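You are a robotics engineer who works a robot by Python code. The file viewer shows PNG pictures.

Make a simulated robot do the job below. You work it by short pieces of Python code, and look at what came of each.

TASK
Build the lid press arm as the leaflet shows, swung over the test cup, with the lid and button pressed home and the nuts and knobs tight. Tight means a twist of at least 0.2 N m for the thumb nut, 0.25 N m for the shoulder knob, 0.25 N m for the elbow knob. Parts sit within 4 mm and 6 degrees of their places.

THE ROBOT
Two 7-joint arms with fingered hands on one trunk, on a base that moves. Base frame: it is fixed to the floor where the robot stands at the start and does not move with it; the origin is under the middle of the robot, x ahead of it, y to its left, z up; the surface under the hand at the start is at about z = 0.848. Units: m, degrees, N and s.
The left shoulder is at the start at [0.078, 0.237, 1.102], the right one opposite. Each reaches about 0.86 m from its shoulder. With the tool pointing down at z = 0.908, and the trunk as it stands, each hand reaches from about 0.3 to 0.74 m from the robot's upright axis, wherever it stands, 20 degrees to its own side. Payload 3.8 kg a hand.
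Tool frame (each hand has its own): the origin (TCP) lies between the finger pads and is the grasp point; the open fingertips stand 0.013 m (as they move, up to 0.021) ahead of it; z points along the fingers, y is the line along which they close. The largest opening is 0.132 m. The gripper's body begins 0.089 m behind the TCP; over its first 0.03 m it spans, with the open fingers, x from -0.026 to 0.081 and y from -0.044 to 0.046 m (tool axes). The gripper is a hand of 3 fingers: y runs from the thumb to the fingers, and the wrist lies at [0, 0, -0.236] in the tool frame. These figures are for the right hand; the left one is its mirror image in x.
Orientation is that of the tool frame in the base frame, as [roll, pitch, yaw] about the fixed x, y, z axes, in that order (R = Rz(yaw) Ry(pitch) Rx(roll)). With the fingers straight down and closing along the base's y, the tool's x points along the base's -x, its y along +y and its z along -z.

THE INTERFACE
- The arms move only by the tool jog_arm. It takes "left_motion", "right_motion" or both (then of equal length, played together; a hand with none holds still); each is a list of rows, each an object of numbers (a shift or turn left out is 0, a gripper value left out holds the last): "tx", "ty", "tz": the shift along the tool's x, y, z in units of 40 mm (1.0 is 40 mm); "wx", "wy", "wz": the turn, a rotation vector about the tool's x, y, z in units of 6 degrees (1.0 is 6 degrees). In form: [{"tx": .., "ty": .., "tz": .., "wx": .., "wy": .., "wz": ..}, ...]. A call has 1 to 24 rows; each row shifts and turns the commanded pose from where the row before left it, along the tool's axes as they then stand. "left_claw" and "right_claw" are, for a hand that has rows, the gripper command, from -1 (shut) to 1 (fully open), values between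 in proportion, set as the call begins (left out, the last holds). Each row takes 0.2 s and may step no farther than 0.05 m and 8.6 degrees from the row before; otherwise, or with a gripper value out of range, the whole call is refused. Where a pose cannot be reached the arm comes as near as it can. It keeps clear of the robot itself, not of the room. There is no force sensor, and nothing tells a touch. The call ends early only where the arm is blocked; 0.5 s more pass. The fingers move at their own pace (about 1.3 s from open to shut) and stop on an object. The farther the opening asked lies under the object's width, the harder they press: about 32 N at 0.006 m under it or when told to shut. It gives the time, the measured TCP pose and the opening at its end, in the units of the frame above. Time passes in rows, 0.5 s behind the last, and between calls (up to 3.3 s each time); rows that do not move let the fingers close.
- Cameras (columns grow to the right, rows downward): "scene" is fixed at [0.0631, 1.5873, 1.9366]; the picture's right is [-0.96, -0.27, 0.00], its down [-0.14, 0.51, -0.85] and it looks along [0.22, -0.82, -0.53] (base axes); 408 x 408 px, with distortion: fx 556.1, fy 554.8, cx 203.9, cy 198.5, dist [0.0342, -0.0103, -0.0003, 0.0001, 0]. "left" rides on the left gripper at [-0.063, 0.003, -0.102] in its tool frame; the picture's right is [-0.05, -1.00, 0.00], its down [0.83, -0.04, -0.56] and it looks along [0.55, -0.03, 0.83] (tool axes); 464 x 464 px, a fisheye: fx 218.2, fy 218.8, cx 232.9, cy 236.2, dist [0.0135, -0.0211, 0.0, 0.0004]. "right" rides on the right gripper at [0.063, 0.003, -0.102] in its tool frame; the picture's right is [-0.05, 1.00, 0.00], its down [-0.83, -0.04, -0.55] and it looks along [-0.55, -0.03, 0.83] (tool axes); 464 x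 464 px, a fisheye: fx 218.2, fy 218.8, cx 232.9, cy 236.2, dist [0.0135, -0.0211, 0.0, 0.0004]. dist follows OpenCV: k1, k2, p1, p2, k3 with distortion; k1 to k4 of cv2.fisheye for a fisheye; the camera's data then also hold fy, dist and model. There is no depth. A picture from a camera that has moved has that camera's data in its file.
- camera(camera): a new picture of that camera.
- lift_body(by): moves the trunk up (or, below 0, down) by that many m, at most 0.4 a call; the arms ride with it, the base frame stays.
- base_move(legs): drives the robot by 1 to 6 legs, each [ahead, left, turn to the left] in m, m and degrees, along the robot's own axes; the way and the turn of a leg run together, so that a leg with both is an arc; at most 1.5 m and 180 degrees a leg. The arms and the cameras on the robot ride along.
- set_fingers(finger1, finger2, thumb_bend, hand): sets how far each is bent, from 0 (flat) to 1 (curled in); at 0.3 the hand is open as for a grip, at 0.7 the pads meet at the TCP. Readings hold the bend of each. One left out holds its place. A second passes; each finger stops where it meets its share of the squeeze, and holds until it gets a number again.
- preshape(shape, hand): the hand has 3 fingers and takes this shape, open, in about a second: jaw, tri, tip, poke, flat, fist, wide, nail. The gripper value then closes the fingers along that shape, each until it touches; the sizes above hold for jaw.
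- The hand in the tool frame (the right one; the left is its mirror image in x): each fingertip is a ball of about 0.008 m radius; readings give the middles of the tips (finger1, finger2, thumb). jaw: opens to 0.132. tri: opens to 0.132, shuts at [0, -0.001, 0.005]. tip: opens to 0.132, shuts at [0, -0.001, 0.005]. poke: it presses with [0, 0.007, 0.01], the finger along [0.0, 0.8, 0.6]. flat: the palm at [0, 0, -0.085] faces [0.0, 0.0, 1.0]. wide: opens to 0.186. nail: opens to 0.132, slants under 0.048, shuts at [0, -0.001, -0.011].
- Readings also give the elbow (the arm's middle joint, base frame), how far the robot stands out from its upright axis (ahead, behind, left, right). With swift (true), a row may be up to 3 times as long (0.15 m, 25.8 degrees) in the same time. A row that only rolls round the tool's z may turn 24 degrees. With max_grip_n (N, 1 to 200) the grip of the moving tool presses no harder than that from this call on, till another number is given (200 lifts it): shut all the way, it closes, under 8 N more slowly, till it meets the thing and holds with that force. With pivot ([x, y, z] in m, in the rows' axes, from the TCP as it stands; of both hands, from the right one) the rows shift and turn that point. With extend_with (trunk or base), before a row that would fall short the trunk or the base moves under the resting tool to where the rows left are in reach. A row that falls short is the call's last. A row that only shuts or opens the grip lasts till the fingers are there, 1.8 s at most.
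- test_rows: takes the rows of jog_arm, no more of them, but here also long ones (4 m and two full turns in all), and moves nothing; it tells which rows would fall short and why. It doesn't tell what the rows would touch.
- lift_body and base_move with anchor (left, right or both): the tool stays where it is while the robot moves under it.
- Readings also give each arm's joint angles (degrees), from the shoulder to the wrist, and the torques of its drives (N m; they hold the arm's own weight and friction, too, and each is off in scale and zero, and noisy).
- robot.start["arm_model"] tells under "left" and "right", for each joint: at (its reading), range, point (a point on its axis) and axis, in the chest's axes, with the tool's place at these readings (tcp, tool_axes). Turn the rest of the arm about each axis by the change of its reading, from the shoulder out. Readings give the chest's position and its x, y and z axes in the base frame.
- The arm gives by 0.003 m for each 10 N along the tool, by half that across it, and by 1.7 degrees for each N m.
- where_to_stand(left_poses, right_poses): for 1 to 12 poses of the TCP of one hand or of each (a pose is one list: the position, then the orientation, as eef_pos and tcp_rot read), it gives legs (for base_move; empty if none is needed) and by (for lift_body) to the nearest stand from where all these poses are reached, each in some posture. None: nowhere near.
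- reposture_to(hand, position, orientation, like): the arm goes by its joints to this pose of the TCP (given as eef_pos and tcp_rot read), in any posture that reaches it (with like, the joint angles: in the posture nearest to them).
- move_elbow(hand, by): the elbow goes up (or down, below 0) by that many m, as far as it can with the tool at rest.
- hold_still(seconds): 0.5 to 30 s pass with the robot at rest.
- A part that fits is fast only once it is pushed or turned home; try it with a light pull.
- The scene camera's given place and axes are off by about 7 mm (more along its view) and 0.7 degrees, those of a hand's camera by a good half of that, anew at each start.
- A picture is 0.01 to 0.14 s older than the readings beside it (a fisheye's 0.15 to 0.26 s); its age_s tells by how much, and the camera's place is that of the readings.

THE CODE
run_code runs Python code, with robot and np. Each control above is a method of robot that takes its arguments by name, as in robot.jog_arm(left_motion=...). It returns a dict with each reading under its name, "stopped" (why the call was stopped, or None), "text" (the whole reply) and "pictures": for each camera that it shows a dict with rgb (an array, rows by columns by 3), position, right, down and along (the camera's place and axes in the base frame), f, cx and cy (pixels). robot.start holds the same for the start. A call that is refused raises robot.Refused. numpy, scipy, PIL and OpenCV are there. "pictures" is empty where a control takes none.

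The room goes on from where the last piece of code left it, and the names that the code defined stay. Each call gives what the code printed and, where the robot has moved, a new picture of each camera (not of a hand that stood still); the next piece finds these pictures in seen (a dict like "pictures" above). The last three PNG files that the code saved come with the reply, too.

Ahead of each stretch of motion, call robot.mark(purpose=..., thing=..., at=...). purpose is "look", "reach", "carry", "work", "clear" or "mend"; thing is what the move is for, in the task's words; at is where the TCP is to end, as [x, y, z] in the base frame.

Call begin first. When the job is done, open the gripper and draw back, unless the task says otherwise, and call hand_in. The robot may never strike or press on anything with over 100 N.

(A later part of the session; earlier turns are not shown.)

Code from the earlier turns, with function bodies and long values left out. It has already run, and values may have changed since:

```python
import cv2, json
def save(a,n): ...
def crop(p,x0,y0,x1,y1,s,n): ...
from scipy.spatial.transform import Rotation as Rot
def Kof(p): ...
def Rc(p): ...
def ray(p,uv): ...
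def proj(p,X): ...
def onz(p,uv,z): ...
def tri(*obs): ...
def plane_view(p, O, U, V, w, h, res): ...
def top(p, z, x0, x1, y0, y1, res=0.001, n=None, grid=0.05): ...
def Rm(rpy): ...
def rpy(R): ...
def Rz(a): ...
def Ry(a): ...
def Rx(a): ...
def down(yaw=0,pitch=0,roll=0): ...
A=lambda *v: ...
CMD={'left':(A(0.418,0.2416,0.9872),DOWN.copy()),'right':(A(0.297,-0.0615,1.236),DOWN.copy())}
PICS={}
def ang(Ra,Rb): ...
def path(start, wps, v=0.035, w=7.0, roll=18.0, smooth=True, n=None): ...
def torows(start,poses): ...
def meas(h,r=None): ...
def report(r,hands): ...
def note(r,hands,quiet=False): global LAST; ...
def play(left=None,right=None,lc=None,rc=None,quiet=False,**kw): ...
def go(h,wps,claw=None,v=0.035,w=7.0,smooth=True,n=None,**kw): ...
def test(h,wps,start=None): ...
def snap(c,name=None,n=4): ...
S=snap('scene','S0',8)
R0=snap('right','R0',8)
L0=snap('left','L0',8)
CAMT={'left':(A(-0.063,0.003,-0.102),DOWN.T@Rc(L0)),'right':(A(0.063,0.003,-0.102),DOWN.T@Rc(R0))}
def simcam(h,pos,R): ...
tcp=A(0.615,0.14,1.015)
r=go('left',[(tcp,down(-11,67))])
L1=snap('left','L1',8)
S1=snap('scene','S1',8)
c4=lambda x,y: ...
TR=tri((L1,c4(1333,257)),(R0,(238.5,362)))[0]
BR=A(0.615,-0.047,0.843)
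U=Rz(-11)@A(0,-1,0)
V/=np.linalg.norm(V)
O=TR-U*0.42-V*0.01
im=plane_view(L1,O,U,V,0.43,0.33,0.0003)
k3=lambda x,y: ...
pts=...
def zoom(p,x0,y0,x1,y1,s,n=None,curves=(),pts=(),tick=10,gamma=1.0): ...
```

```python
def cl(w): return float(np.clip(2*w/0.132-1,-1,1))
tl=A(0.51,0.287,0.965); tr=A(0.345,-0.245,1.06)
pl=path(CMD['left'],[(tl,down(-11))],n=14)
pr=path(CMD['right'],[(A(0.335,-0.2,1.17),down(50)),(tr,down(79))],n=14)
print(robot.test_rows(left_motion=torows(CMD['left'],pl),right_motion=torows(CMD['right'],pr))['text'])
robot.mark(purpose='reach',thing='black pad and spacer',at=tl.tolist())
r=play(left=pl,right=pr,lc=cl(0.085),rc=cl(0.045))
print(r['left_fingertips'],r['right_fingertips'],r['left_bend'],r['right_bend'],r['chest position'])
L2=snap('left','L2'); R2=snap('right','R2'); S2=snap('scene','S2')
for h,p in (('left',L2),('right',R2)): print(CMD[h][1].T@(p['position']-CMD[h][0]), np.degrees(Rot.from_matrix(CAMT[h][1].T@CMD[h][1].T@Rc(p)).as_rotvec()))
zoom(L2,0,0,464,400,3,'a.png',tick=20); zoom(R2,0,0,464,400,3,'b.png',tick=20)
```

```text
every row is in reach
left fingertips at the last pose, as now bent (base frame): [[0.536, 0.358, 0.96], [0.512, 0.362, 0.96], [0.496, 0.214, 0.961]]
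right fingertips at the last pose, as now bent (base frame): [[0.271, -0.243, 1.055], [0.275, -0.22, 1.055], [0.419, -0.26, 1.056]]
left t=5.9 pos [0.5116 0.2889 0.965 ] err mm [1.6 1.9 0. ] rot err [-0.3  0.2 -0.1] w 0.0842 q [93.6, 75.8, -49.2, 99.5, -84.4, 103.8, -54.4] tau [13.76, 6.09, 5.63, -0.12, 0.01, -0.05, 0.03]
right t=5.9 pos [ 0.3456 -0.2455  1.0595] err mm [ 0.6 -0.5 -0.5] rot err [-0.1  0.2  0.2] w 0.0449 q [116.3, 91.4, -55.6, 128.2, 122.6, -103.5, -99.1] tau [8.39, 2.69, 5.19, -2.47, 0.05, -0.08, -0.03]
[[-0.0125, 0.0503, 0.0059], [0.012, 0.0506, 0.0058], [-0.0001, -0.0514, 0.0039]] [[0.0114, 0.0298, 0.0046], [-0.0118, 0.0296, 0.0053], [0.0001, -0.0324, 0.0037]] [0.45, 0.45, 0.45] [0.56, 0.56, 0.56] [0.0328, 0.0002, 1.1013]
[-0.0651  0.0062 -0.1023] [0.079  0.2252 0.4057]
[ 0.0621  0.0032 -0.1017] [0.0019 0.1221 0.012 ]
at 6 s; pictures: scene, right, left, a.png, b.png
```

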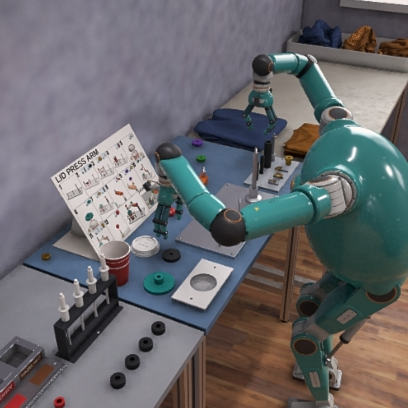

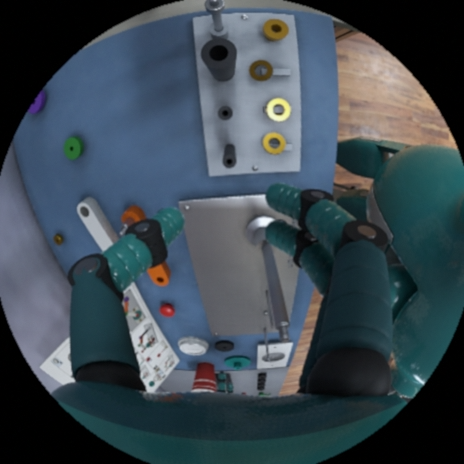

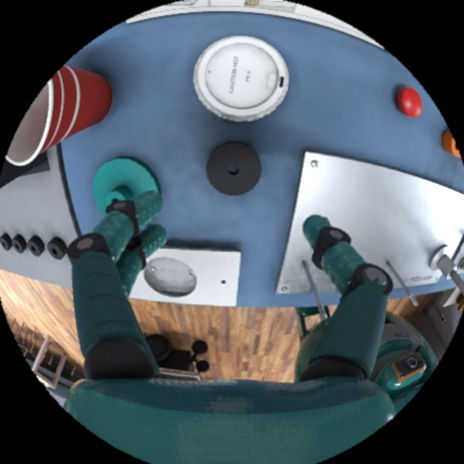

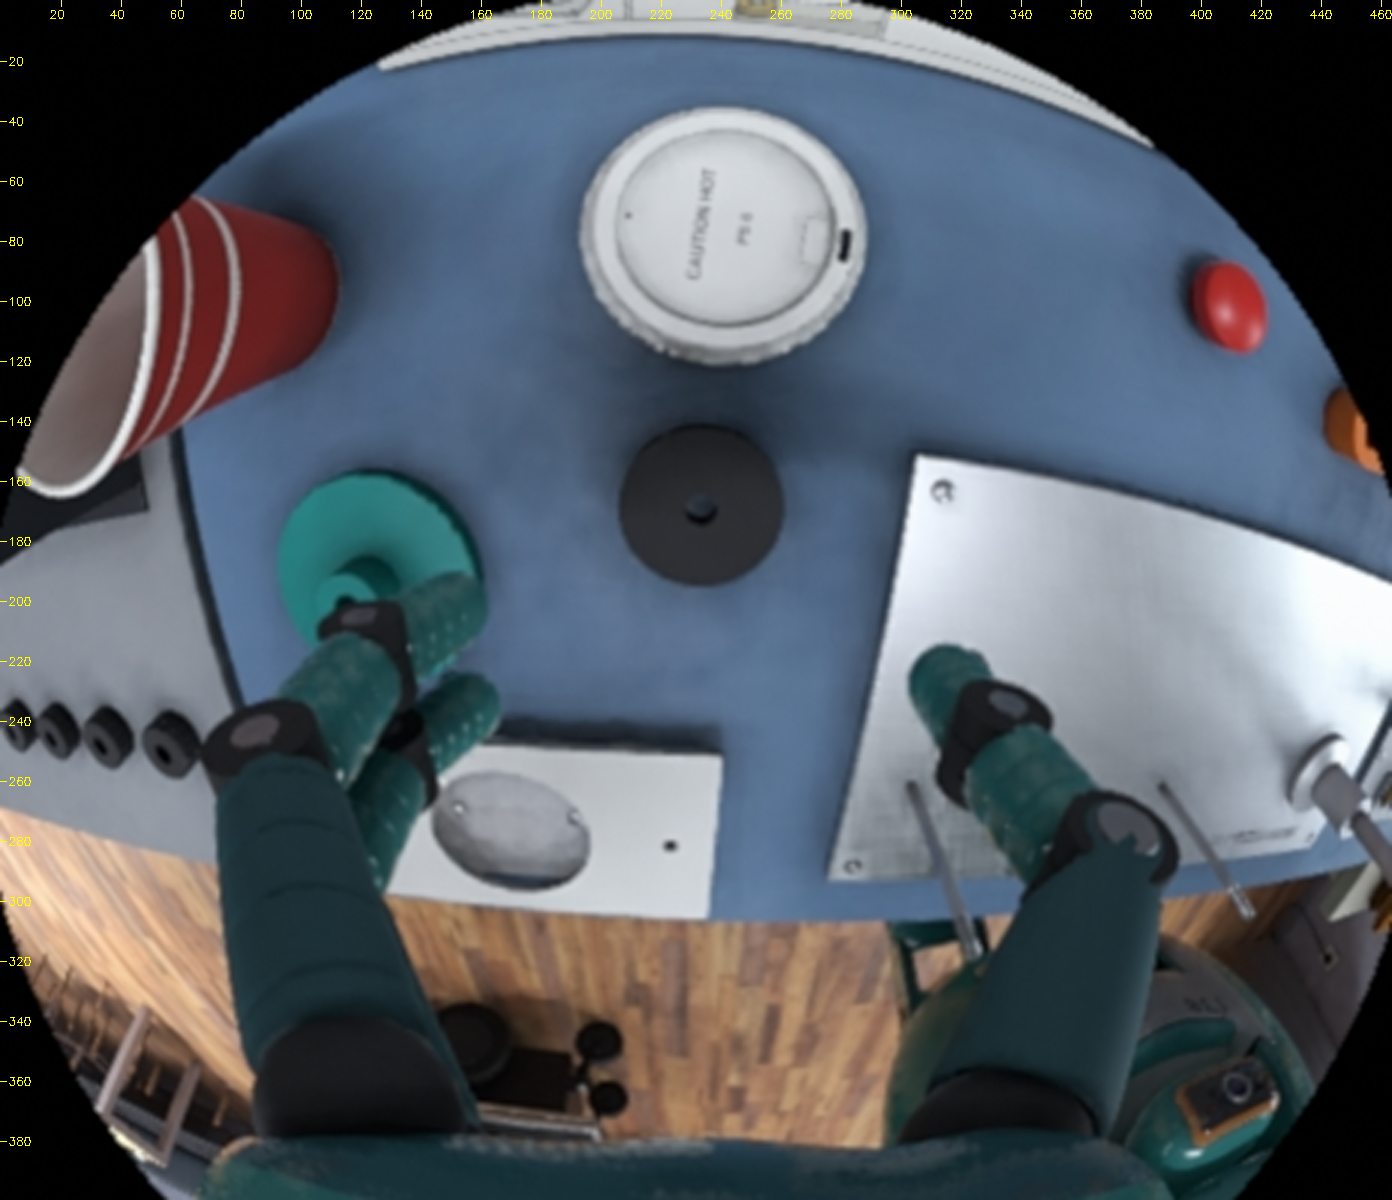

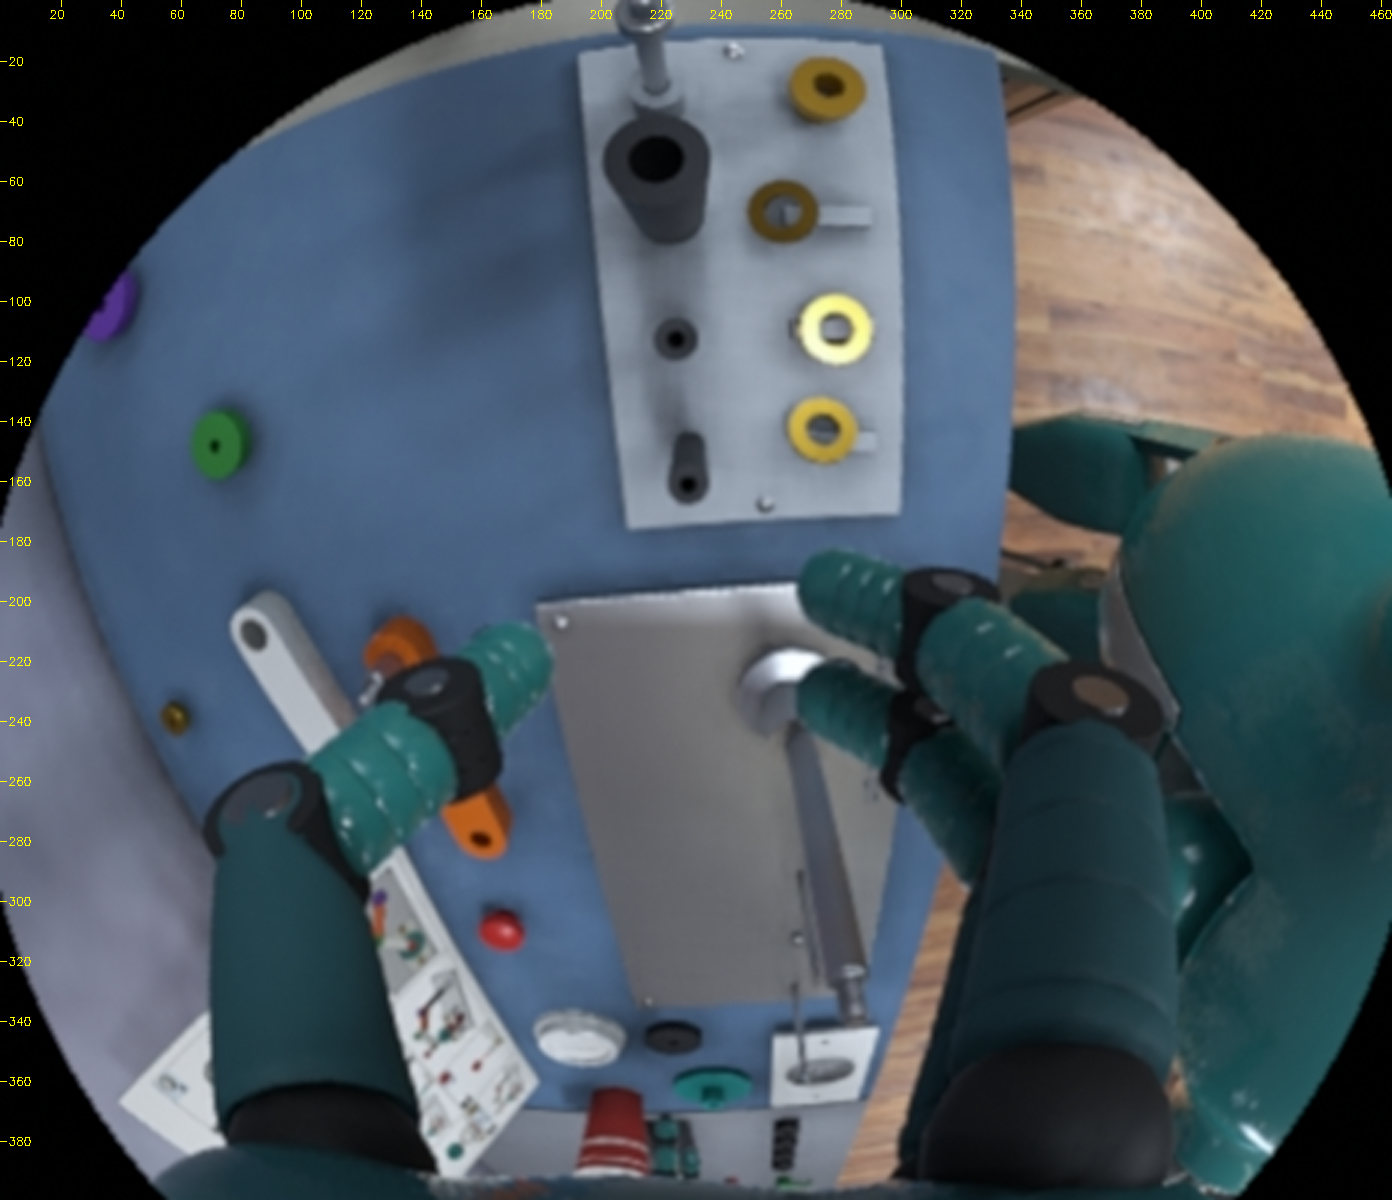

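```python
from scipy.ndimage import map_coordinates, gaussian_filter
G={}; PRI={}; OBS={}
class TD:
    def __init__(s,d): s.d=d; s.k=set()
    def __getitem__(s,k): s.k.add(k); return s.d[k]
def setp(prefix,sig=None,**kw):
    for k,v in kw.items():
        if isinstance(v,tuple): G[prefix+'.'+k]=float(v[0]); PRI[prefix+'.'+k]=(float(v[0]),v[1])
        else: G[prefix+'.'+k]=float(v); PRI[prefix+'.'+k]=(float(v),sig or 0.02)
for c,st,sr in (('left',0.003,0.007),('right',0.003,0.007),('scene',0.008,0.012)):
    setp('m'+c,tx=(0,st),ty=(0,st),tz=(0,st),rx=(0,sr),ry=(0,sr),rz=(0,sr))
def expm(v): return cv2.Rodrigues(np.array(v,float))[0]
def ortho(M):
    u,_,vt=np.linalg.svd(M); return u@vt
for h in CAMT: CAMT[h]=(CAMT[h][0],ortho(CAMT[h][1]))
PSIG=[0.0004,0.001]
def regpic(n):
    p=PICS[n]
    if 'R' not in p: p['R']=ortho(Rc(p))
    if p['cam']!='scene' and 'p'+n+'.tx' not in G: setp('p'+n,tx=(0,PSIG[0]),ty=(0,PSIG[0]),tz=(0,PSIG[0]),rx=(0,PSIG[1]),ry=(0,PSIG[1]),rz=(0,PSIG[1]))
def toolof(n,g=None):
    g=g or G; regpic(n); p=PICS[n]; t,M=CAMT[p['cam']]; R=p['R']@M.T; pos=p['position']-R@t; q='p'+n
    return pos+A(g[q+'.tx'],g[q+'.ty'],g[q+'.tz']), expm([g[q+'.rx'],g[q+'.ry'],g[q+'.rz']])@R
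def cam(n,g=None):
    g=g or G; regpic(n); p=PICS[n]; m='m'+p['cam']; dt=A(g[m+'.tx'],g[m+'.ty'],g[m+'.tz']); dR=expm([g[m+'.rx'],g[m+'.ry'],g[m+'.rz']])
    if p['cam']=='scene': pos=p['position']+dt; R=p['R']@dR
    else:
        o,T=toolof(n,g); t,M=CAMT[p['cam']]; pos=o+T@(t+dt); R=T@M@dR
    q=dict(p); q['position']=pos; q['right'],q['down'],q['along']=R.T; return q
def v3(g,o,z='z'): return A(g[o+'.x'],g[o+'.y'],g[o+'.'+z] if isinstance(z,str) else z)
def val(g,k): return g[k] if isinstance(k,str) else (k(g) if callable(k) else k)
# contours: f(g,c,t)->3D points
def frame(g,o):
    # object frame: origin x,y,0 or tilted/held frames defined in FR
    if o in FR: return FR[o](g)
    return A(g[o+'.x'],g[o+'.y'],0),np.eye(3)
FR={}
def circ(o,r,z,off=None):
    def f(g,c,t):
        O,R=frame(g,o); rr=val(g,r); a=np.radians(t); d=(0,0) if off is None else (val(g,off[0]),val(g,off[1]))
        return O+np.stack([d[0]+rr*np.cos(a),d[1]+rr*np.sin(a),np.full(len(a),val(g,z))],1)@R.T
    return f
def circv(o,r,z,off=None):  # angle measured from the direction toward the camera
    def f(g,c,t):
        O,R=frame(g,o); d=(0,0) if off is None else (val(g,off[0]),val(g,off[1])); e=R.T@(c-O)-A(d[0],d[1],0)
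        return circ(o,r,z,off)(g,c,t+np.degrees(np.arctan2(e[1],e[0])))
    return f
def side(o,r0,z0,z1,sg,r1=None,off=None):
    def f(g,c,t):
        O,R=frame(g,o); d=A(0,0,0) if off is None else A(val(g,off[0]),val(g,off[1]),0); e=R.T@(c-O)-d; ra=val(g,r0); rb=ra if r1 is None else val(g,r1); za=val(g,z0); zb=val(g,z1)
        rc=ra+(rb-ra)*(e[2]-za)/(zb-za); a=np.arctan2(e[1],e[0])+sg*np.arccos(np.clip(rc/np.hypot(e[0],e[1]),-1,1)); rr=ra+(rb-ra)*t
        return O+(d+np.stack([rr*np.cos(a),rr*np.sin(a),za+(zb-za)*t],1))@R.T
    return f
def seg(o,a,b):
    def f(g,c,t):
        O,R=frame(g,o); pa=A(*[val(g,k) for k in a]); pb=A(*[val(g,k) for k in b]); return O+(pa+(pb-pa)*t[:,None])@R.T
    return f
def ball(cf,r):
    def f(g,c,t):
        C=cf(g); rr=val(g,r); d=C-c; D=np.linalg.norm(d); d=d/D; u=np.cross(d,[0.3,0.2,0.93]); u/=np.linalg.norm(u); w=np.cross(d,u); a=np.radians(t)
        return C-d*rr*rr/D+rr*np.sqrt(1-rr*rr/D/D)*(np.cos(a)[:,None]*u+np.sin(a)[:,None]*w)
    return f
def yawframe(o): FR[o]=lambda g:(A(g[o+'.x'],g[o+'.y'],0),Rz(np.degrees(g[o+'.a'])))
def rect(o,z=None):
    z=z or o+'.z'; c=[(1,1),(1,-1),(-1,-1),(-1,1)]; P_=lambda s:(lambda g:s[0]*g[o+'.hx'],lambda g:s[1]*g[o+'.hy'],z)
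    return dict(zip(['far','right','near','left'],[seg(o,P_(c[i]),P_(c[(i+1)%4])) for i in range(4)]))
def smooth(n):
    p=PICS[n]
    if 'sm' not in p: p['sm']=gaussian_filter(p['rgb'].astype(float),(0.5,0.5,0))
    return p['sm']
def maskof(n):
    p=PICS[n]
    if 'mask' not in p:
        m=np.ones(p['rgb'].shape[:2],np.uint8)
        if p['cam']!='scene':
            yy,xx=np.mgrid[:464,:464]; m[np.hypot(xx-232.9,yy-236.2)>231]=0; m[378:]=0; m[:2]=0; m[:,:2]=0; m[:,-2:]=0
            a=p['rgb'].astype(float)+4; teal=(a[...,0]<0.68*a[...,1])&(a[...,2]<1.25*a[...,1])&(a[...,2]>0.75*a[...,1])&(yy>170)
            teal=cv2.morphologyEx(teal.astype(np.uint8),cv2.MORPH_OPEN,np.ones((3,3),np.uint8))
            teal=cv2.dilate(cv2.morphologyEx(teal,cv2.MORPH_CLOSE,cv2.getStructuringElement(cv2.MORPH_ELLIPSE,(25,25))),np.ones((7,7),np.uint8)); p['fmask']=teal
        p['mask']=m
    return p['mask']
def edge(n,name,f,t,rng=3.0,thr=4.0,pol=0,sig=0.3,fm=True,ch=None):
    OBS[(n,name)]=dict(f=f,t0=np.array(t,float),rng=rng,thr=thr,pol=pol,sig=sig,fm=fm,ch=ch); measure((n,name))
def measure(key,rng=None):
    o=OBS[key]; n=key[0]
    if 'pt' in o: return
    c=cam(n); t=o['t0']; f=o['f']; rng=rng or o['rng']
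    uv=proj(c,f(G,c['position'],t)); tg=proj(c,f(G,c['position'],t+1e-3))-uv; tg/=np.linalg.norm(tg,axis=1)[:,None]+1e-15; nr=np.stack([tg[:,1],-tg[:,0]],1)
    s=np.arange(-rng-0.5,rng+0.51,0.125); xy=uv[:,None]+nr[:,None]*s[None,:,None]; im=smooth(n)
    pr=np.stack([map_coordinates(im[...,k],[xy[...,1],xy[...,0]],order=3,mode='nearest') for k in range(3)],-1)
    d=pr[:,8:]-pr[:,:-8]; s=s[4:-4]
    if o['ch'] is not None: gr=d@np.array(o['ch'],float); gr=np.abs(gr) if not o['pol'] else gr*o['pol']
    else: gr=np.linalg.norm(d,axis=2)/1.732 if not o['pol'] else d.mean(2)*o['pol']
    i=gr.argmax(1); m=uv+nr*s[i][:,None]; ok=(i>0)&(i<len(s)-1)&(gr.max(1)>o['thr'])
    mk=maskof(n); iu=np.clip(np.round(m).astype(int),0,mk.shape[0]-1); ok&=mk[iu[:,1],iu[:,0]]>0
    if o['fm'] and 'fmask' in PICS[n]: ok&=PICS[n]['fmask'][iu[:,1],iu[:,0]]==0
    o['t']=t[ok]; o['m']=m[ok]; o['n']=nr[ok]
    L=np.linalg.norm(np.diff(uv,axis=0),axis=1).mean() if len(t)>1 else 3; o['w']=np.sqrt(min(1,L/3))*min(1,np.sqrt(15/max(1,ok.sum()*min(1,L/3))))
def point(n,name,f,uv,sig=0.5): OBS[(n,name)]=dict(pt=f,m=np.array(uv,float),sig=sig,w=1)
def resid(key,g):
    o=OBS[key]; c=cam(key[0],g)
    if 'pt' in o: return proj(c,o['pt'](g))-o['m']
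    if len(o['t'])==0: return np.zeros(0)
    return ((proj(c,o['f'](g,c['position'],o['t']))-o['m'])*o['n']).sum(1)
def solve(keys=None,free=None,it=4,show=None):
    keys=[k for k in (keys if keys is not None else OBS)]
    dep={}
    for k in keys:
        td=TD(G); resid(k,td); dep[k]=[q for q in td.k if free is None or any(q.startswith(a) for a in free)]
    names=sorted({q for k in keys for q in dep[k]}); ix={q:i for i,q in enumerate(names)}
    for _ in range(it):
        H=np.diag([1/PRI[q][1]**2 for q in names]); b=np.array([(PRI[q][0]-G[q])/PRI[q][1]**2 for q in names])
        for k in keys:
            o=OBS[k]; r0=resid(k,G)
            if len(r0)==0 or not dep[k]: continue
            J=np.zeros((len(r0),len(dep[k])))
            for j,q in enumerate(dep[k]):
                v=G[q]; G[q]=v+1e-6; J[:,j]=(resid(k,G)-r0)/1e-6; G[q]=v
            sc=max(2*o['sig'],1.5*np.median(np.abs(r0))); wt=(o['w']/o['sig'])**2/(1+(r0/sc)**2); I=[ix[q] for q in dep[k]]
            H[np.ix_(I,I)]+=J.T@(J*wt[:,None]); b[I]-=J.T@(wt*r0)
        C=np.linalg.inv(H); dx=C@b
        for q,d in zip(names,dx): G[q]+=d
    SD.update({q:np.sqrt(C[i,i]) for q,i in ix.items()})
SD={}
def pr(*objs):
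    for o in objs: print(o,' '.join('%s=%.1f(%.1f)'%(k.split('.')[1],G[k]*1000,SD.get(k,0)*1000) for k in G if k.split('.')[0]==o))
def keysof(pic=None,pre=None): return [k for k in OBS if (pic is None or k[0] in ([pic] if isinstance(pic,str) else pic)) and (pre is None or k[1].startswith(pre))]
def fit(keys,free=None,rounds=2):
    for i in range(rounds):
        for k in keys: measure(k)
        solve(keys,free,it=3)
def rms(keys):
    print('; '.join('%s/%s %d %.2f'%(k[0],k[1],len(r),np.sqrt(np.mean(r**2)) if len(r) else 0) for k in keys for r in [resid(k,G)]))
def overlay(n,box,s,fn,gamma=1.0,pre=None,extra=()):
    c=cam(n); cv=[proj(c,e) for e in extra]; ps=[]
    for k in keysof(n,pre):
        o=OBS[k]
        if 'pt' in o: ps.append(o['m']); u=proj(c,o['pt'](G)); cv+= [u+A([-1,0],[1,0]),u+A([0,-1],[0,1])]
        else: cv.append(proj(c,o['f'](G,c['position'],o['t0']))); ps+=list(o['m'])
    return zoom(PICS[n],*box,s,fn,cv,ps,gamma=gamma,tick=10 if s>4 else 20)
# first: clicked points
def P3(o): return lambda g:v3(g,o)
def clicks(name,*obs,sig=0.6):
    X,_=tri(*[(cam(n),uv) for n,uv in obs]); setp(name,sig=0.1,x=X[0],y=X[1],z=X[2])
    for n,uv in obs: point(n,name,P3(name),uv,sig)
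k8=lambda x,y:(150+(x+0.5)/8-0.5,110+(y+0.5)/8-0.5); k4=lambda x,y:((x+0.5)/4-0.5,100+(y+0.5)/4-0.5); k6=lambda x,y:(340+(x+0.5)/6-0.5,180+(y+0.5)/6-0.5)
ex={'cFL':[('L2',k3(917,455)),('S1',k8(203,1040))],'cNL':[('L2',k3(829,879)),('S0',k4(938,628))],'cFR':[('R2',k3(537,604)),('L1',k6(567,1001))],'cNR':[('S1',k8(1034,688))],
'sFL':[('L2',k3(942,490)),('R2',k3(649,1001)),('S1',k8(239,1024))],'sNL':[('L2',k3(852,866))],'sFR':[('R2',k3(561,622)),('L1',k6(550,1045)),('S1',k8(626,597))],'sNR':[],
'pin':[('R2',k3(797,938))],'studLb':[('L2',k3(911,785))],'studLt':[('L2',k3(976,955))],'studRt':[('L2',k3(1247,913)),('S1',k8(719,710))],'hub':[('S0',k4(635,707))],'hFL':[('S0',k4(687,793)),('R2',k3(771,1105))],'hFR':[('L2',k3(722,755)),('S0',k4(809,634)),('R2',k3(772,1032))],'hNR':[('L2',k3(708,917)),('S0',k4(935,676)),('R2',k3(878,1027))],'hhL':[('S0',k4(766,794))],'hhR':[('L2',k3(670,846)),('S0',k4(859,669))]}
for k,(a,b) in pts.items(): clicks(k,('L0',k3(*a)),('R0',k3(*b)),*ex[k])
clicks('grn',('R2',k3(215,446)),('R0',k3(423,745)),('L1',k6(649,461)),('S1',k8(410,380)))
clicks('wh2',('R2',k3(254,634)),('R0',k3(537,774)),('L1',k6(487,423)),('S0',k4(742,272)))
clicks('oh',('R2',k3(481,839)),('R0',k3(731,700)),('S1',k8(321,681)))
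clicks('slv',('R2',k3(656,159)),('R0',(60+270/9-.44,100+663/9-.44)),('S1',k8(950,256)))
clicks('bsh',('R2',k3(829,85)),('R0',(60+249/9-.44,100+315/9-.44)),('S1',k8(1113,380)))
clicks('rs1',('R2',k3(765,503)),('R0',(60+980/9-.44,100+430/9-.44)))
clicks('rc1',('R2',k3(628,529)),('R0',(60+1006/9-.44,100+686/9-.44)),('S1',k8(750,580)))
clicks('rc2',('R2',k3(900,513)),('R0',(60+1032/9-.44,100+152/9-.44)),('S1',k8(1025,650)))
clicks('lfBR',('L2',k3(1152,146)),('R0',k3(731,760)),('S1',k8(152,690)))
clicks('lfTR',('L1',c4(1333,257)),('R0',(238.5,362)),('R2',k3(119,1101)),('S0',k4(516,94)))
solve(it=6)
pr('mleft','mright','mscene',*pts,'grn','wh2','oh','slv','bsh','rc1','rc2','lfBR','lfTR','pL0','pL1','pL2','pR0','pR2')
rms(keysof())
```

```text
mleft tx=4.6(1.5) ty=-0.0(1.6) tz=-2.8(1.4) rx=14.9(3.7) ry=3.3(3.3) rz=12.3(2.9)
mright tx=0.4(1.4) ty=4.9(1.4) tz=4.3(1.3) rx=-11.6(2.5) ry=-4.6(3.0) rz=2.6(2.9)
mscene tx=-22.2(5.9) ty=3.8(5.9) tz=48.1(6.6) rx=-29.3(3.0) ry=-4.7(2.8) rz=-12.8(4.3)
cFL x=522.1(1.3) y=206.5(1.6) z=845.6(2.3)
cNL x=316.5(1.6) y=248.4(1.6) z=845.1(1.9)
cFR x=445.1(1.0) y=-186.1(1.1) z=845.1(1.8)
cNR x=239.4(1.4) y=-145.1(1.7) z=847.7(2.4)
sFL x=508.6(1.3) y=197.6(1.5) z=846.7(1.8)
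sNL x=325.6(1.7) y=235.9(1.6) z=846.6(2.1)
sFR x=437.1(1.0) y=-172.1(1.1) z=844.8(1.8)
sNR x=253.1(1.4) y=-133.7(1.7) z=848.3(2.5)
pin x=358.7(1.3) y=132.4(1.5) z=848.9(1.8)
studLb x=374.6(1.5) y=208.0(1.5) z=846.8(2.1)
studLt x=372.8(1.4) y=208.5(1.4) z=944.0(1.6)
studRt x=343.6(1.2) y=60.0(1.3) z=942.4(1.4)
hub x=507.0(1.8) y=423.9(2.4) z=860.9(2.3)
hFL x=446.8(2.0) y=486.7(2.6) z=847.8(2.2)
hFR x=408.3(1.5) y=291.7(1.7) z=849.6(1.9)
hNR x=304.2(1.8) y=312.8(1.8) z=850.0(1.8)
hhL x=391.5(2.0) y=473.6(2.5) z=849.6(2.2)
hhR x=361.3(1.7) y=322.1(1.8) z=851.8(2.0)
grn x=592.6(1.7) y=-340.7(1.8) z=850.0(2.4)
wh2 x=625.8(1.6) y=-228.3(1.5) z=856.2(2.1)
oh x=550.3(1.7) y=-38.8(1.7) z=853.6(2.2)
slv x=324.3(1.3) y=-359.7(1.9) z=944.2(3.3)
bsh x=243.6(1.7) y=-402.9(2.3) z=862.5(3.6)
rc1 x=387.6(1.1) y=-210.1(1.2) z=834.7(2.7)
rc2 x=247.2(1.4) y=-184.8(1.2) z=832.8(2.6)
lfBR x=691.3(2.0) y=-30.3(2.9) z=755.3(3.3)
lfTR x=773.2(2.2) y=-68.3(1.7) z=1103.4(1.4)
pL0 tx=-1.0(0.4) ty=1.3(0.3) tz=-0.1(0.4) rx=2.9(1.0) ry=1.1(1.0) rz=1.3(0.9)
pL1 tx=-0.1(0.4) ty=0.1(0.4) tz=0.1(0.4) rx=-0.3(1.0) ry=1.0(1.0) rz=0.1(1.0)
pL2 tx=0.7(0.4) ty=-1.6(0.3) tz=0.0(0.4) rx=-3.4(1.0) ry=-1.8(1.0) rz=-1.9(1.0)
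pR0 tx=0.3(0.4) ty=0.5(0.4) tz=-0.4(0.4) rx=0.4(1.0) ry=0.0(1.0) rz=2.6(0.9)
pR2 tx=0.3(0.4) ty=-0.3(0.4) tz=0.3(0.4) rx=0.2(1.0) ry=-0.6(1.0) rz=-2.8(0.9)
L0/cFL 2 0.50; R0/cFL 2 0.74; L2/cFL 2 0.91; S1/cFL 2 2.41; L0/cNL 2 0.39; R0/cNL 2 0.27; L2/cNL 2 0.41; S0/cNL 2 0.50; L0/cFR 2 1.77; R0/cFR 2 0.34; R2/cFR 2 0.20; L1/cFR 2 2.16; L0/cNR 2 0.28; R0/cNR 2 0.05; S1/cNR 2 1.17; L0/sFL 2 0.97; R0/sFL 2 0.30; L2/sFL 2 0.80; R2/sFL 2 1.60; S1/sFL 2 2.02; L0/sNL 2 0.51; R0/sNL 2 0.17; L2/sNL 2 0.58; L0/sFR 2 2.06; R0/sFR 2 0.33; R2/sFR 2 0.27; L1/sFR 2 2.02; S1/sFR 2 1.31; L0/sNR 2 0.21; R0/sNR 2 0.21; L0/pin 2 0.13; R0/pin 2 0.49; R2/pin 2 0.53; L0/studLb 2 0.45; R0/studLb 2 0.37; L2/studLb 2 0.91; L0/studLt 2 0.18; R0/studLt 2 0.30; L2/studLt 2 0.39; L0/studRt 2 0.28; R0/studRt 2 0.39; L2/studRt 2 1.49; S1/studRt 2 0.75; L0/hub 2 0.20; R0/hub 2 0.34; S0/hub 2 0.17; L0/hFL 2 0.43; R0/hFL 2 0.74; S0/hFL 2 0.26; R2/hFL 2 1.59; L0/hFR 2 0.48; R0/hFR 2 0.49; L2/hFR 2 0.69; S0/hFR 2 0.50; R2/hFR 2 1.19; L0/hNR 2 0.42; R0/hNR 2 0.60; L2/hNR 2 0.27; S0/hNR 2 0.28; R2/hNR 2 0.98; L0/hhL 2 0.12; R0/hhL 2 0.06; S0/hhL 2 0.33; L0/hhR 2 0.23; R0/hhR 2 0.24; L2/hhR 2 0.46; S0/hhR 2 0.42; R2/grn 2 0.51; R0/grn 2 1.53; L1/grn 2 0.53; S1/grn 2 1.75; R2/wh2 2 0.40; R0/wh2 2 1.04; L1/wh2 2 0.92; S0/wh2 2 1.56; R2/oh 2 0.47; R0/oh 2 1.11; S1/oh 2 0.55; R2/slv 2 0.27; R0/slv 2 1.17; S1/slv 2 0.35; R2/bsh 2 0.34; R0/bsh 2 1.06; S1/bsh 2 0.23; R2/rs1 2 0.06; R0/rs1 2 0.10; R2/rc1 2 0.11; R0/rc1 2 0.30; S1/rc1 2 0.24; R2/rc2 2 0.13; R0/rc2 2 0.49; S1/rc2 2 0.57; L2/lfBR 2 11.98; R0/lfBR 2 2.83; S1/lfBR 2 14.63; L1/lfTR 2 1.85; R0/lfTR 2 0.46; R2/lfTR 2 0.79; S0/lfTR 2 3.00
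at 6 s; pictures: none, as the robot has not moved
```

```python
del OBS[('L2','lfBR')]
solve(it=10)
pr('mleft','mright','mscene',*pts,'grn','wh2','oh','slv','bsh','rc1','rc2','lfBR','lfTR','pL0','pL1','pL2','pR0','pR2')
rms(keysof())
```

```text
mleft tx=1.1(1.5) ty=3.1(1.6) tz=-6.0(1.4) rx=-1.7(3.7) ry=-0.5(3.3) rz=-6.5(2.8)
mright tx=2.3(1.4) ty=3.1(1.4) tz=-2.6(1.3) rx=-14.0(2.5) ry=-0.0(3.0) rz=4.4(2.8)
mscene tx=-16.6(5.7) ty=-1.5(5.8) tz=1.9(6.6) rx=-8.0(3.0) ry=-0.8(2.8) rz=-1.1(4.1)
cFL x=522.7(1.3) y=212.6(1.5) z=848.9(2.1)
cNL x=316.5(1.6) y=251.5(1.6) z=851.1(1.8)
cFR x=447.2(0.9) y=-185.4(1.1) z=846.2(1.7)
cNR x=239.9(1.4) y=-146.5(1.7) z=847.8(2.3)
sFL x=509.7(1.2) y=203.5(1.5) z=850.4(1.8)
sNL x=325.0(1.7) y=239.3(1.6) z=851.2(2.0)
sFR x=439.0(0.9) y=-171.7(1.1) z=846.8(1.7)
sNR x=253.7(1.4) y=-135.0(1.6) z=848.3(2.4)
pin x=359.4(1.3) y=135.8(1.4) z=852.6(1.8)
studLb x=374.6(1.5) y=212.0(1.5) z=850.6(2.1)
studLt x=373.7(1.4) y=210.9(1.4) z=947.4(1.6)
studRt x=345.2(1.2) y=60.4(1.3) z=944.5(1.4)
hub x=504.1(1.8) y=424.7(2.4) z=871.7(2.2)
hFL x=444.6(2.0) y=487.8(2.6) z=858.1(2.1)
hFR x=408.3(1.5) y=295.9(1.7) z=856.1(1.9)
hNR x=304.1(1.7) y=315.7(1.8) z=857.6(1.8)
hhL x=389.9(2.0) y=475.2(2.5) z=859.7(2.1)
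hhR x=361.1(1.7) y=325.6(1.8) z=859.3(1.9)
grn x=593.0(1.6) y=-341.9(1.8) z=855.6(2.2)
wh2 x=625.8(1.5) y=-228.8(1.4) z=861.4(1.9)
oh x=548.2(1.5) y=-41.2(1.5) z=862.7(2.1)
slv x=324.6(1.2) y=-361.4(1.8) z=949.6(3.1)
bsh x=243.4(1.7) y=-404.3(2.2) z=868.2(3.6)
rc1 x=387.2(1.1) y=-210.9(1.1) z=842.2(2.6)
rc2 x=246.7(1.3) y=-185.1(1.3) z=838.6(2.6)
lfBR x=631.9(2.4) y=-43.4(2.0) z=842.5(3.1)
lfTR x=777.0(1.9) y=-67.2(1.7) z=1107.0(1.4)
pL0 tx=-0.7(0.4) ty=0.8(0.3) tz=0.2(0.4) rx=1.0(1.0) ry=0.7(1.0) rz=-0.4(1.0)
pL1 tx=-0.3(0.4) ty=-0.0(0.4) tz=0.1(0.4) rx=-0.3(1.0) ry=0.3(1.0) rz=-0.6(1.0)
pL2 tx=0.5(0.4) ty=-0.7(0.3) tz=-0.4(0.4) rx=-0.4(1.0) ry=-0.9(1.0) rz=0.5(1.0)
pR0 tx=0.3(0.4) ty=0.4(0.4) tz=-0.1(0.4) rx=0.3(1.0) ry=0.0(1.0) rz=2.8(0.9)
pR2 tx=0.2(0.4) ty=-0.3(0.4) tz=0.2(0.4) rx=0.3(1.0) ry=-0.3(1.0) rz=-2.9(0.9)
L0/cFL 2 0.45; R0/cFL 2 0.42; L2/cFL 2 0.34; S1/cFL 2 0.23; L0/cNL 2 0.12; R0/cNL 2 0.17; L2/cNL 2 0.13; S0/cNL 2 0.15; L0/cFR 2 0.27; R0/cFR 2 0.15; R2/cFR 2 0.12; L1/cFR 2 0.25; L0/cNR 2 0.55; R0/cNR 2 0.27; S1/cNR 2 0.31; L0/sFL 2 0.41; R0/sFL 2 0.42; L2/sFL 2 0.50; R2/sFL 2 1.40; S1/sFL 2 0.33; L0/sNL 2 0.28; R0/sNL 2 0.15; L2/sNL 2 0.39; L0/sFR 2 0.71; R0/sFR 2 0.08; R2/sFR 2 0.37; L1/sFR 2 0.27; S1/sFR 2 0.27; L0/sNR 2 0.12; R0/sNR 2 0.11; L0/pin 2 0.12; R0/pin 2 0.24; R2/pin 2 0.63; L0/studLb 2 0.26; R0/studLb 2 0.57; L2/studLb 2 0.51; L0/studLt 2 0.14; R0/studLt 2 0.11; L2/studLt 2 0.19; L0/studRt 2 0.45; R0/studRt 2 0.40; L2/studRt 2 0.48; S1/studRt 2 0.12; L0/hub 2 0.17; R0/hub 2 0.46; S0/hub 2 0.12; L0/hFL 2 0.22; R0/hFL 2 0.73; S0/hFL 2 0.09; R2/hFL 2 1.24; L0/hFR 2 0.23; R0/hFR 2 0.37; L2/hFR 2 0.38; S0/hFR 2 0.65; R2/hFR 2 1.24; L0/hNR 2 0.16; R0/hNR 2 0.31; L2/hNR 2 0.20; S0/hNR 2 0.24; R2/hNR 2 1.11; L0/hhL 2 0.09; R0/hhL 2 0.21; S0/hhL 2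 0.05; L0/hhR 2 0.15; R0/hhR 2 0.46; L2/hhR 2 0.35; S0/hhR 2 0.09; R2/grn 2 0.49; R0/grn 2 1.28; L1/grn 2 0.29; S1/grn 2 0.41; R2/wh2 2 0.26; R0/wh2 2 0.81; L1/wh2 2 0.33; S0/wh2 2 0.36; R2/oh 2 0.31; R0/oh 2 0.39; S1/oh 2 0.19; R2/slv 2 0.40; R0/slv 2 1.29; S1/slv 2 0.35; R2/bsh 2 0.31; R0/bsh 2 1.10; S1/bsh 2 0.49; R2/rs1 2 0.04; R0/rs1 2 0.06; R2/rc1 2 0.15; R0/rc1 2 0.20; S1/rc1 2 0.21; R2/rc2 2 0.19; R0/rc2 2 0.54; S1/rc2 2 0.81; R0/lfBR 2 0.19; S1/lfBR 2 0.23; L1/lfTR 2 0.16; R0/lfTR 2 1.19; R2/lfTR 2 0.31; S0/lfTR 2 0.31
at 6 s; pictures: none, as the robot has not moved
```

```python
for k in list(PRI):
    if k[0]=='p' and k.split('.')[0][1:] in PICS: PRI[k]=(0,0.0007 if k.split('.')[1][0]=='t' else 0.003)
PSIG=[0.0007,0.003]
def initrect(o,FL,FRt,NR,NL):
    c=(FL+FRt+NR+NL)/4; ey=(FL-FRt+NL-NR)/2; ex_=(FL-NL+FRt-NR)/2
    setp(o,x=c[0],y=c[1],z=c[2],a=(np.arctan2(-ey[0],ey[1]),0.05),hx=np.linalg.norm(ex_[:2])/2,hy=np.linalg.norm(ey[:2])/2); yawframe(o)
initrect('base',*[v3(G,k) for k in ('cFL','cFR','cNR','cNL')])
hNL=v3(G,'hFL')+v3(G,'hNR')-v3(G,'hFR'); initrect('hold',v3(G,'hFL'),v3(G,'hFR'),v3(G,'hNR'),hNL)
rFR=onz(cam('R2'),k3(578,55),0.841); rNR=onz(cam('R2'),k3(882,45),0.841)
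initrect('rack',v3(G,'rc1'),rFR,rNR,v3(G,'rc2'))
T=np.linspace(0.04,0.96,40); TC=np.arange(0,360,10.)
for n in ('L0','L2','R0','R2','L1','S0','S1'):
    for o in ('base','hold','rack'):
        if (o=='rack' and n[0]=='L') or (n=='L1' and o!='base') or (n=='R2' and o=='hold'): continue
        if n[0]=='S' and o!='hold': continue
        for e,f in rect(o).items():
            if o=='rack' and n=='R0' and e in('far','right'): continue
            edge(n,o+'_'+e,f,T,rng=2.5,thr=8,fm=n[0]!='S')
x=onz(cam('L2'),k3(701,506),0.846); setp('pad',x=x[0],y=x[1],z=0.846,r=0.030,ri=0.005,z0=0.836)
for n in ('L0','L2','S0'):
    edge(n,'pad_o',circv('pad','pad.r','pad.z'),np.arange(100,261,8.),fm=False)
    edge(n,'pad_b',circv('pad','pad.r','pad.z0'),np.arange(-60,61,8.),fm=False)
edge('R2','pad_o',circv('pad','pad.r','pad.z'),np.arange(100,261,8.),fm=False)
edge('R2','pad_b',circv('pad','pad.r','pad.z0'),np.arange(-80,81,8.),fm=False)
for k in [k for k in OBS if k[1] in('cFL','cFR','cNL','cNR','hFL','hFR','hNR','rc1','rc2')]: del OBS[k]
fit(keysof(),rounds=3)
pr('mleft','mright','mscene','base','hold','rack','pad','pL0','pL1','pL2','pR0','pR2'); rms([k for k in OBS if '_' in k[1]])
overlay('L2',(0,100,464,330),3,'a.png'); overlay('R2',(150,0,350,400),3,'b.png'); overlay('R0',(40,80,464,280),3,'c.png')
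```

```text
mleft tx=-1.9(1.3) ty=2.6(1.5) tz=-6.3(1.2) rx=-2.6(2.4) ry=-3.3(2.2) rz=-4.7(2.8)
mright tx=-4.1(1.2) ty=4.4(1.2) tz=-5.0(1.4) rx=-5.0(2.4) ry=-3.4(2.7) rz=8.6(2.9)
mscene tx=-13.6(4.9) ty=9.6(5.4) tz=-3.9(4.9) rx=-2.3(2.2) ry=1.4(2.4) rz=-1.5(2.6)
base x=383.5(0.9) y=33.9(1.0) z=849.7(1.5) a=-191.2(2.6) hx=105.8(0.3) hy=202.4(0.6)
hold x=377.7(1.4) y=402.1(1.7) z=857.6(1.5) a=-190.9(2.8) hx=53.8(0.2) hy=98.0(0.3)
rack x=294.2(1.2) y=-319.3(1.4) z=845.9(1.6) a=-190.6(2.8) hx=70.7(0.3) hy=126.2(0.6)
pad x=513.8(1.2) y=290.5(1.5) z=849.7(1.5) r=29.4(0.1) ri=5.0(0.0) z0=839.4(1.6)
pL0 tx=-0.2(0.5) ty=1.2(0.5) tz=0.2(0.5) rx=-1.7(1.9) ry=4.2(2.2) rz=-0.1(1.9)
pL1 tx=-0.7(0.7) ty=0.3(0.7) tz=0.0(0.7) rx=-0.4(2.6) ry=3.4(2.7) rz=-0.6(2.4)
pL2 tx=0.3(0.5) ty=-1.3(0.5) tz=-0.5(0.5) rx=1.9(1.9) ry=-7.7(2.1) rz=-0.0(1.9)
pR0 tx=0.8(0.7) ty=0.2(0.7) tz=-0.6(0.6) rx=0.5(2.3) ry=0.3(2.4) rz=11.1(2.1)
pR2 tx=-0.1(0.7) ty=-0.5(0.7) tz=0.9(0.6) rx=0.3(2.3) ry=-0.7(2.4) rz=-13.0(2.1)
L0/base_far 39 0.10; L0/base_right 35 0.47; L0/base_near 30 0.62; L0/base_left 40 0.23; L0/hold_far 40 0.16; L0/hold_right 40 0.19; L0/hold_near 21 0.13; L0/hold_left 40 0.12; L2/base_far 32 0.07; L2/base_right 17 0.20; L2/base_near 18 0.58; L2/base_left 40 0.16; L2/hold_far 20 0.22; L2/hold_right 40 0.19; L2/hold_near 36 0.19; L2/hold_left 0 0.00; R0/base_far 31 0.15; R0/base_right 40 0.17; R0/base_near 40 0.13; R0/base_left 21 0.18; R0/hold_far 37 0.10; R0/hold_right 40 0.43; R0/hold_near 40 0.06; R0/hold_left 40 0.13; R0/rack_near 40 0.13; R0/rack_left 40 0.15; R2/base_far 2 0.03; R2/base_right 26 0.17; R2/base_near 23 0.61; R2/base_left 5 1.16; R2/rack_far 40 0.09; R2/rack_right 37 0.20; R2/rack_near 40 0.13; R2/rack_left 40 0.38; L1/base_far 15 0.11; L1/base_right 0 0.00; L1/base_near 0 0.00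; L1/base_left 0 0.00; S0/hold_far 40 0.08; S0/hold_right 40 0.11; S0/hold_near 40 0.14; S0/hold_left 40 0.17; S1/hold_far 40 0.07; S1/hold_right 40 0.21; S1/hold_near 40 0.16; S1/hold_left 40 0.15; L0/pad_o 21 0.12; L0/pad_b 16 0.13; L2/pad_o 21 0.14; L2/pad_b 16 0.24; S0/pad_o 21 0.15; S0/pad_b 16 0.19; R2/pad_o 21 0.10; R2/pad_b 21 0.14
at 6 s; pictures: a.png, b.png, c.png
```

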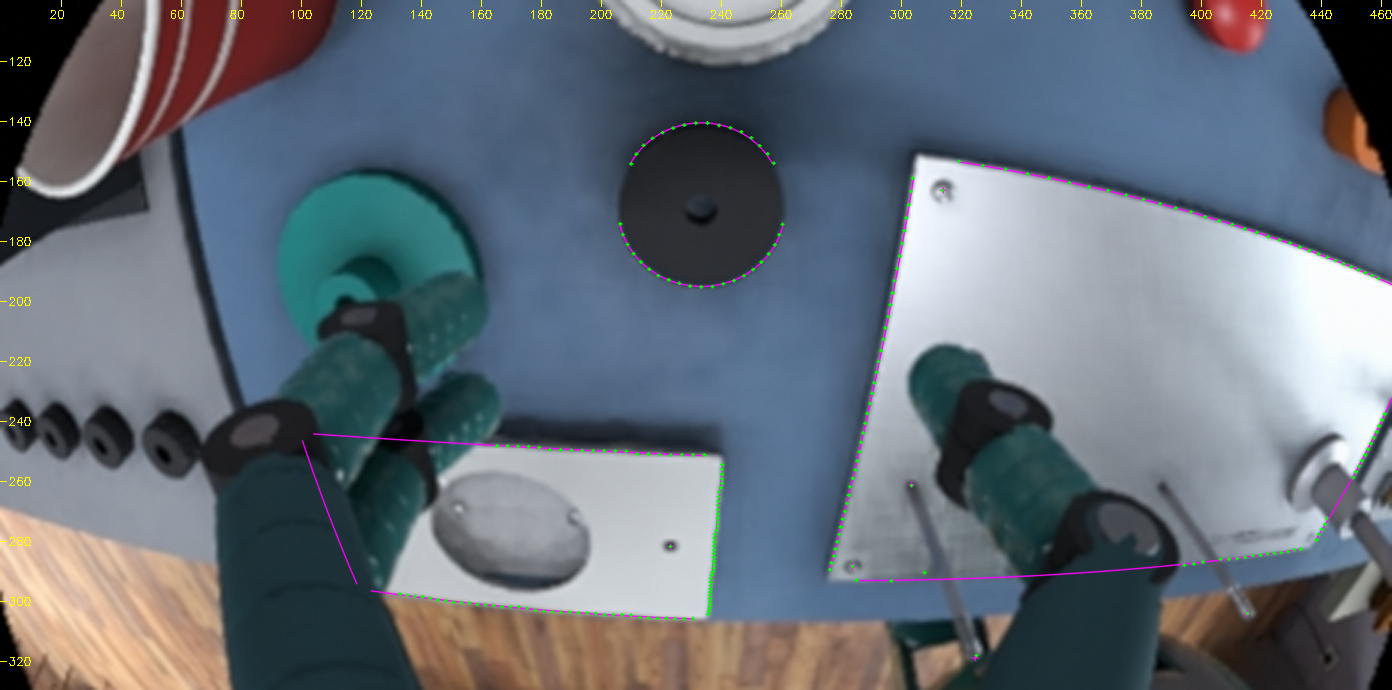

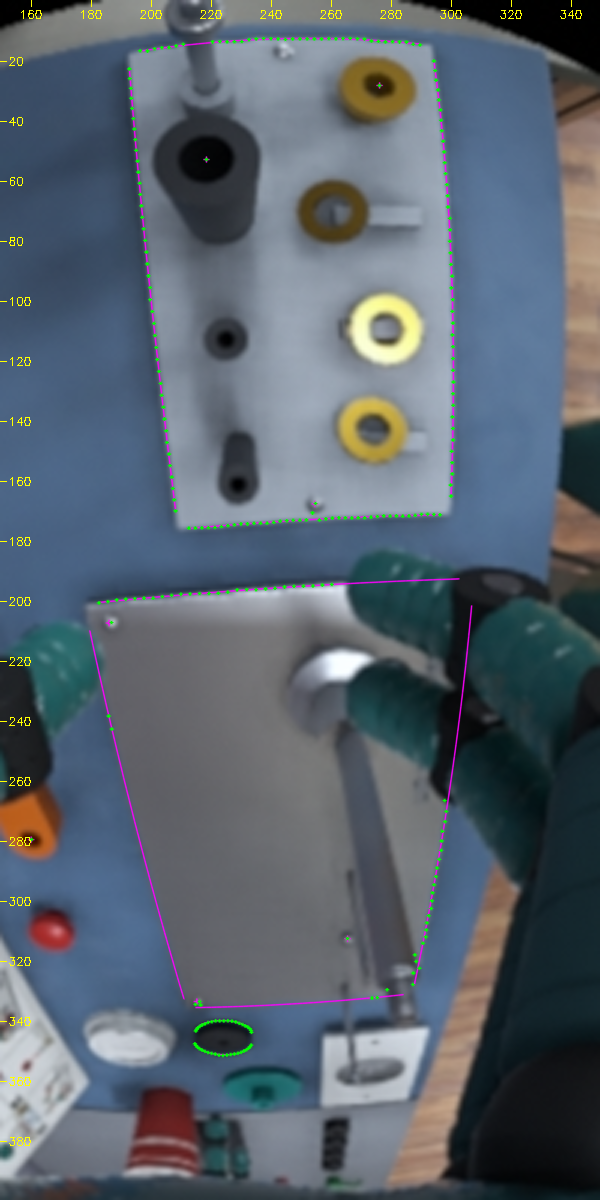

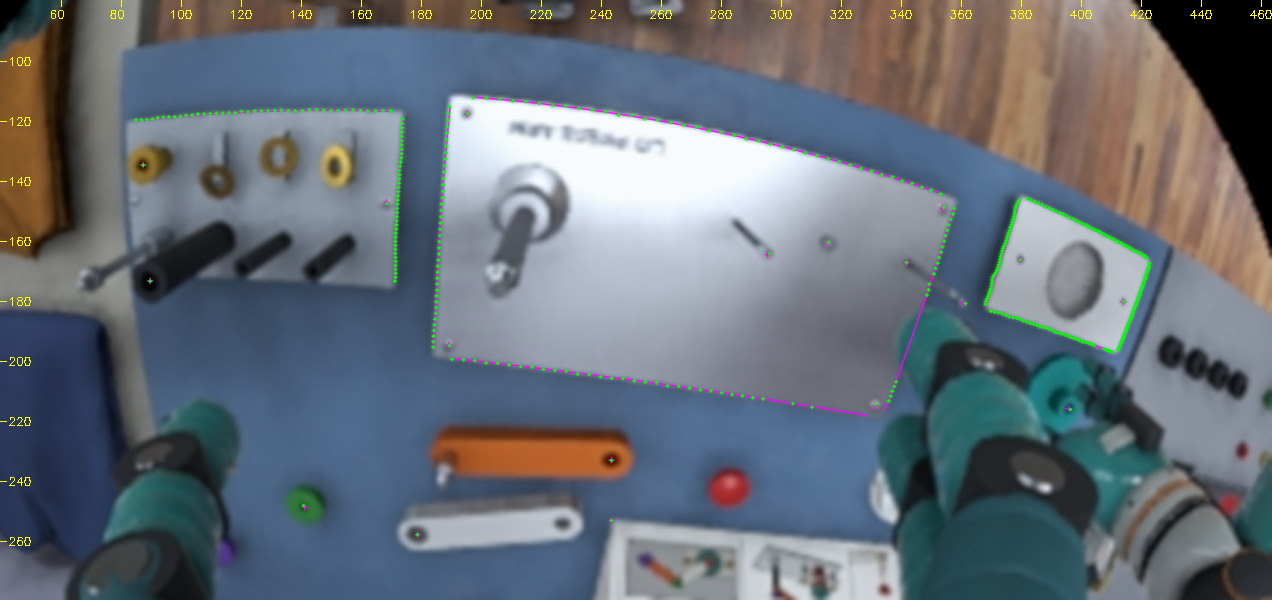

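```python
L2b=snap('left','L2b'); R2b=snap('right','R2b')
for a,b in ((L2,L2b),(R2,R2b)):
    print(a['position'],b['position'],a['along'],b['along'],a['age_s'],b['age_s'],np.abs(a['rgb'].astype(int)-b['rgb']).mean())
print({k:(v['position'],v['age_s']) for k,v in seen.items()})
print(np.abs(seen['right']['rgb'].astype(int)-R2b['rgb']).mean(),np.abs(r['pictures']['right']['rgb'].astype(int)-R2['rgb']).mean() if r['pictures'] else None)
save(np.clip(128+2*(R2['rgb'].astype(int)-R2b['rgb']),0,255).astype(np.uint8),'a.png')
```

```text
[0.5751 0.2807 1.0673] [0.5751 0.2807 1.0673] [-0.5493  0.0737 -0.8324] [-0.5493  0.0737 -0.8324] 0.207 0.207 1.3158225574712643
[ 0.33   -0.3053  1.1617] [ 0.33   -0.3053  1.1617] [ 0.1312  0.5373 -0.8331] [ 0.1312  0.5373 -0.8331] 0.216 0.216 3.622796831648831
{'scene': (array([0.0631, 1.5873, 1.9366]), 0.043), 'right': (array([ 0.33  , -0.3053,  1.1617]), 0.216), 'left': (array([0.5751, 0.2807, 1.0673]), 0.207)}
6.557468167855728 None
at 6 s; pictures: a.png
```

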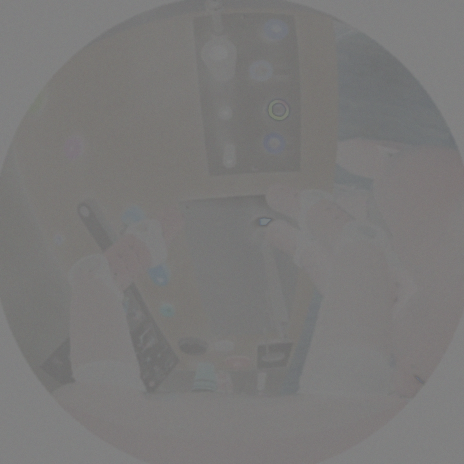

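```python
r=robot.hold_still(seconds=0.5); note(r,['left','right'])
L2b=snap('left','L2b'); R2b=snap('right','R2b')
for a,b in ((L2,L2b),(R2,R2b)):
    print(a['position'],b['position'],a['along'],b['along'],a['age_s'],b['age_s'],np.abs(a['rgb'].astype(int)-b['rgb']).mean())
save(np.hstack([np.clip(128+2*(a['rgb'].astype(int)-b['rgb']),0,255).astype(np.uint8) for a,b in ((L2,L2b),(R2,R2b))]),'a.png')
```

```text
left t=6.4 pos [0.5117 0.2887 0.9649] err mm [ 1.7  1.7 -0.1] rot err [-0.2  0.  -0.1] w 0.0842 q [93.6, 75.8, -49.2, 99.6, -84.5, 103.8, -54.3] tau [13.99, 5.55, 5.9, 0.14, -0.09, -0.16, 0.06]
right t=6.4 pos [ 0.3456 -0.2456  1.0594] err mm [ 0.6 -0.6 -0.6] rot err [-0.1  0.2  0.1] w 0.0449 q [116.3, 91.5, -55.6, 128.2, 122.5, -103.4, -99.0] tau [8.05, 2.87, 5.05, -2.73, 0.05, -0.14, 0.01]
[0.5751 0.2807 1.0673] [0.5751 0.2805 1.0672] [-0.5493  0.0737 -0.8324] [-0.5487  0.0743 -0.8327] 0.207 0.215 6.578081648830757
[ 0.33   -0.3053  1.1617] [ 0.3299 -0.3053  1.1616] [ 0.1312  0.5373 -0.8331] [ 0.1327  0.5368 -0.8332] 0.216 0.225 5.91693915973048
at 6 s; pictures: scene, a.png
```

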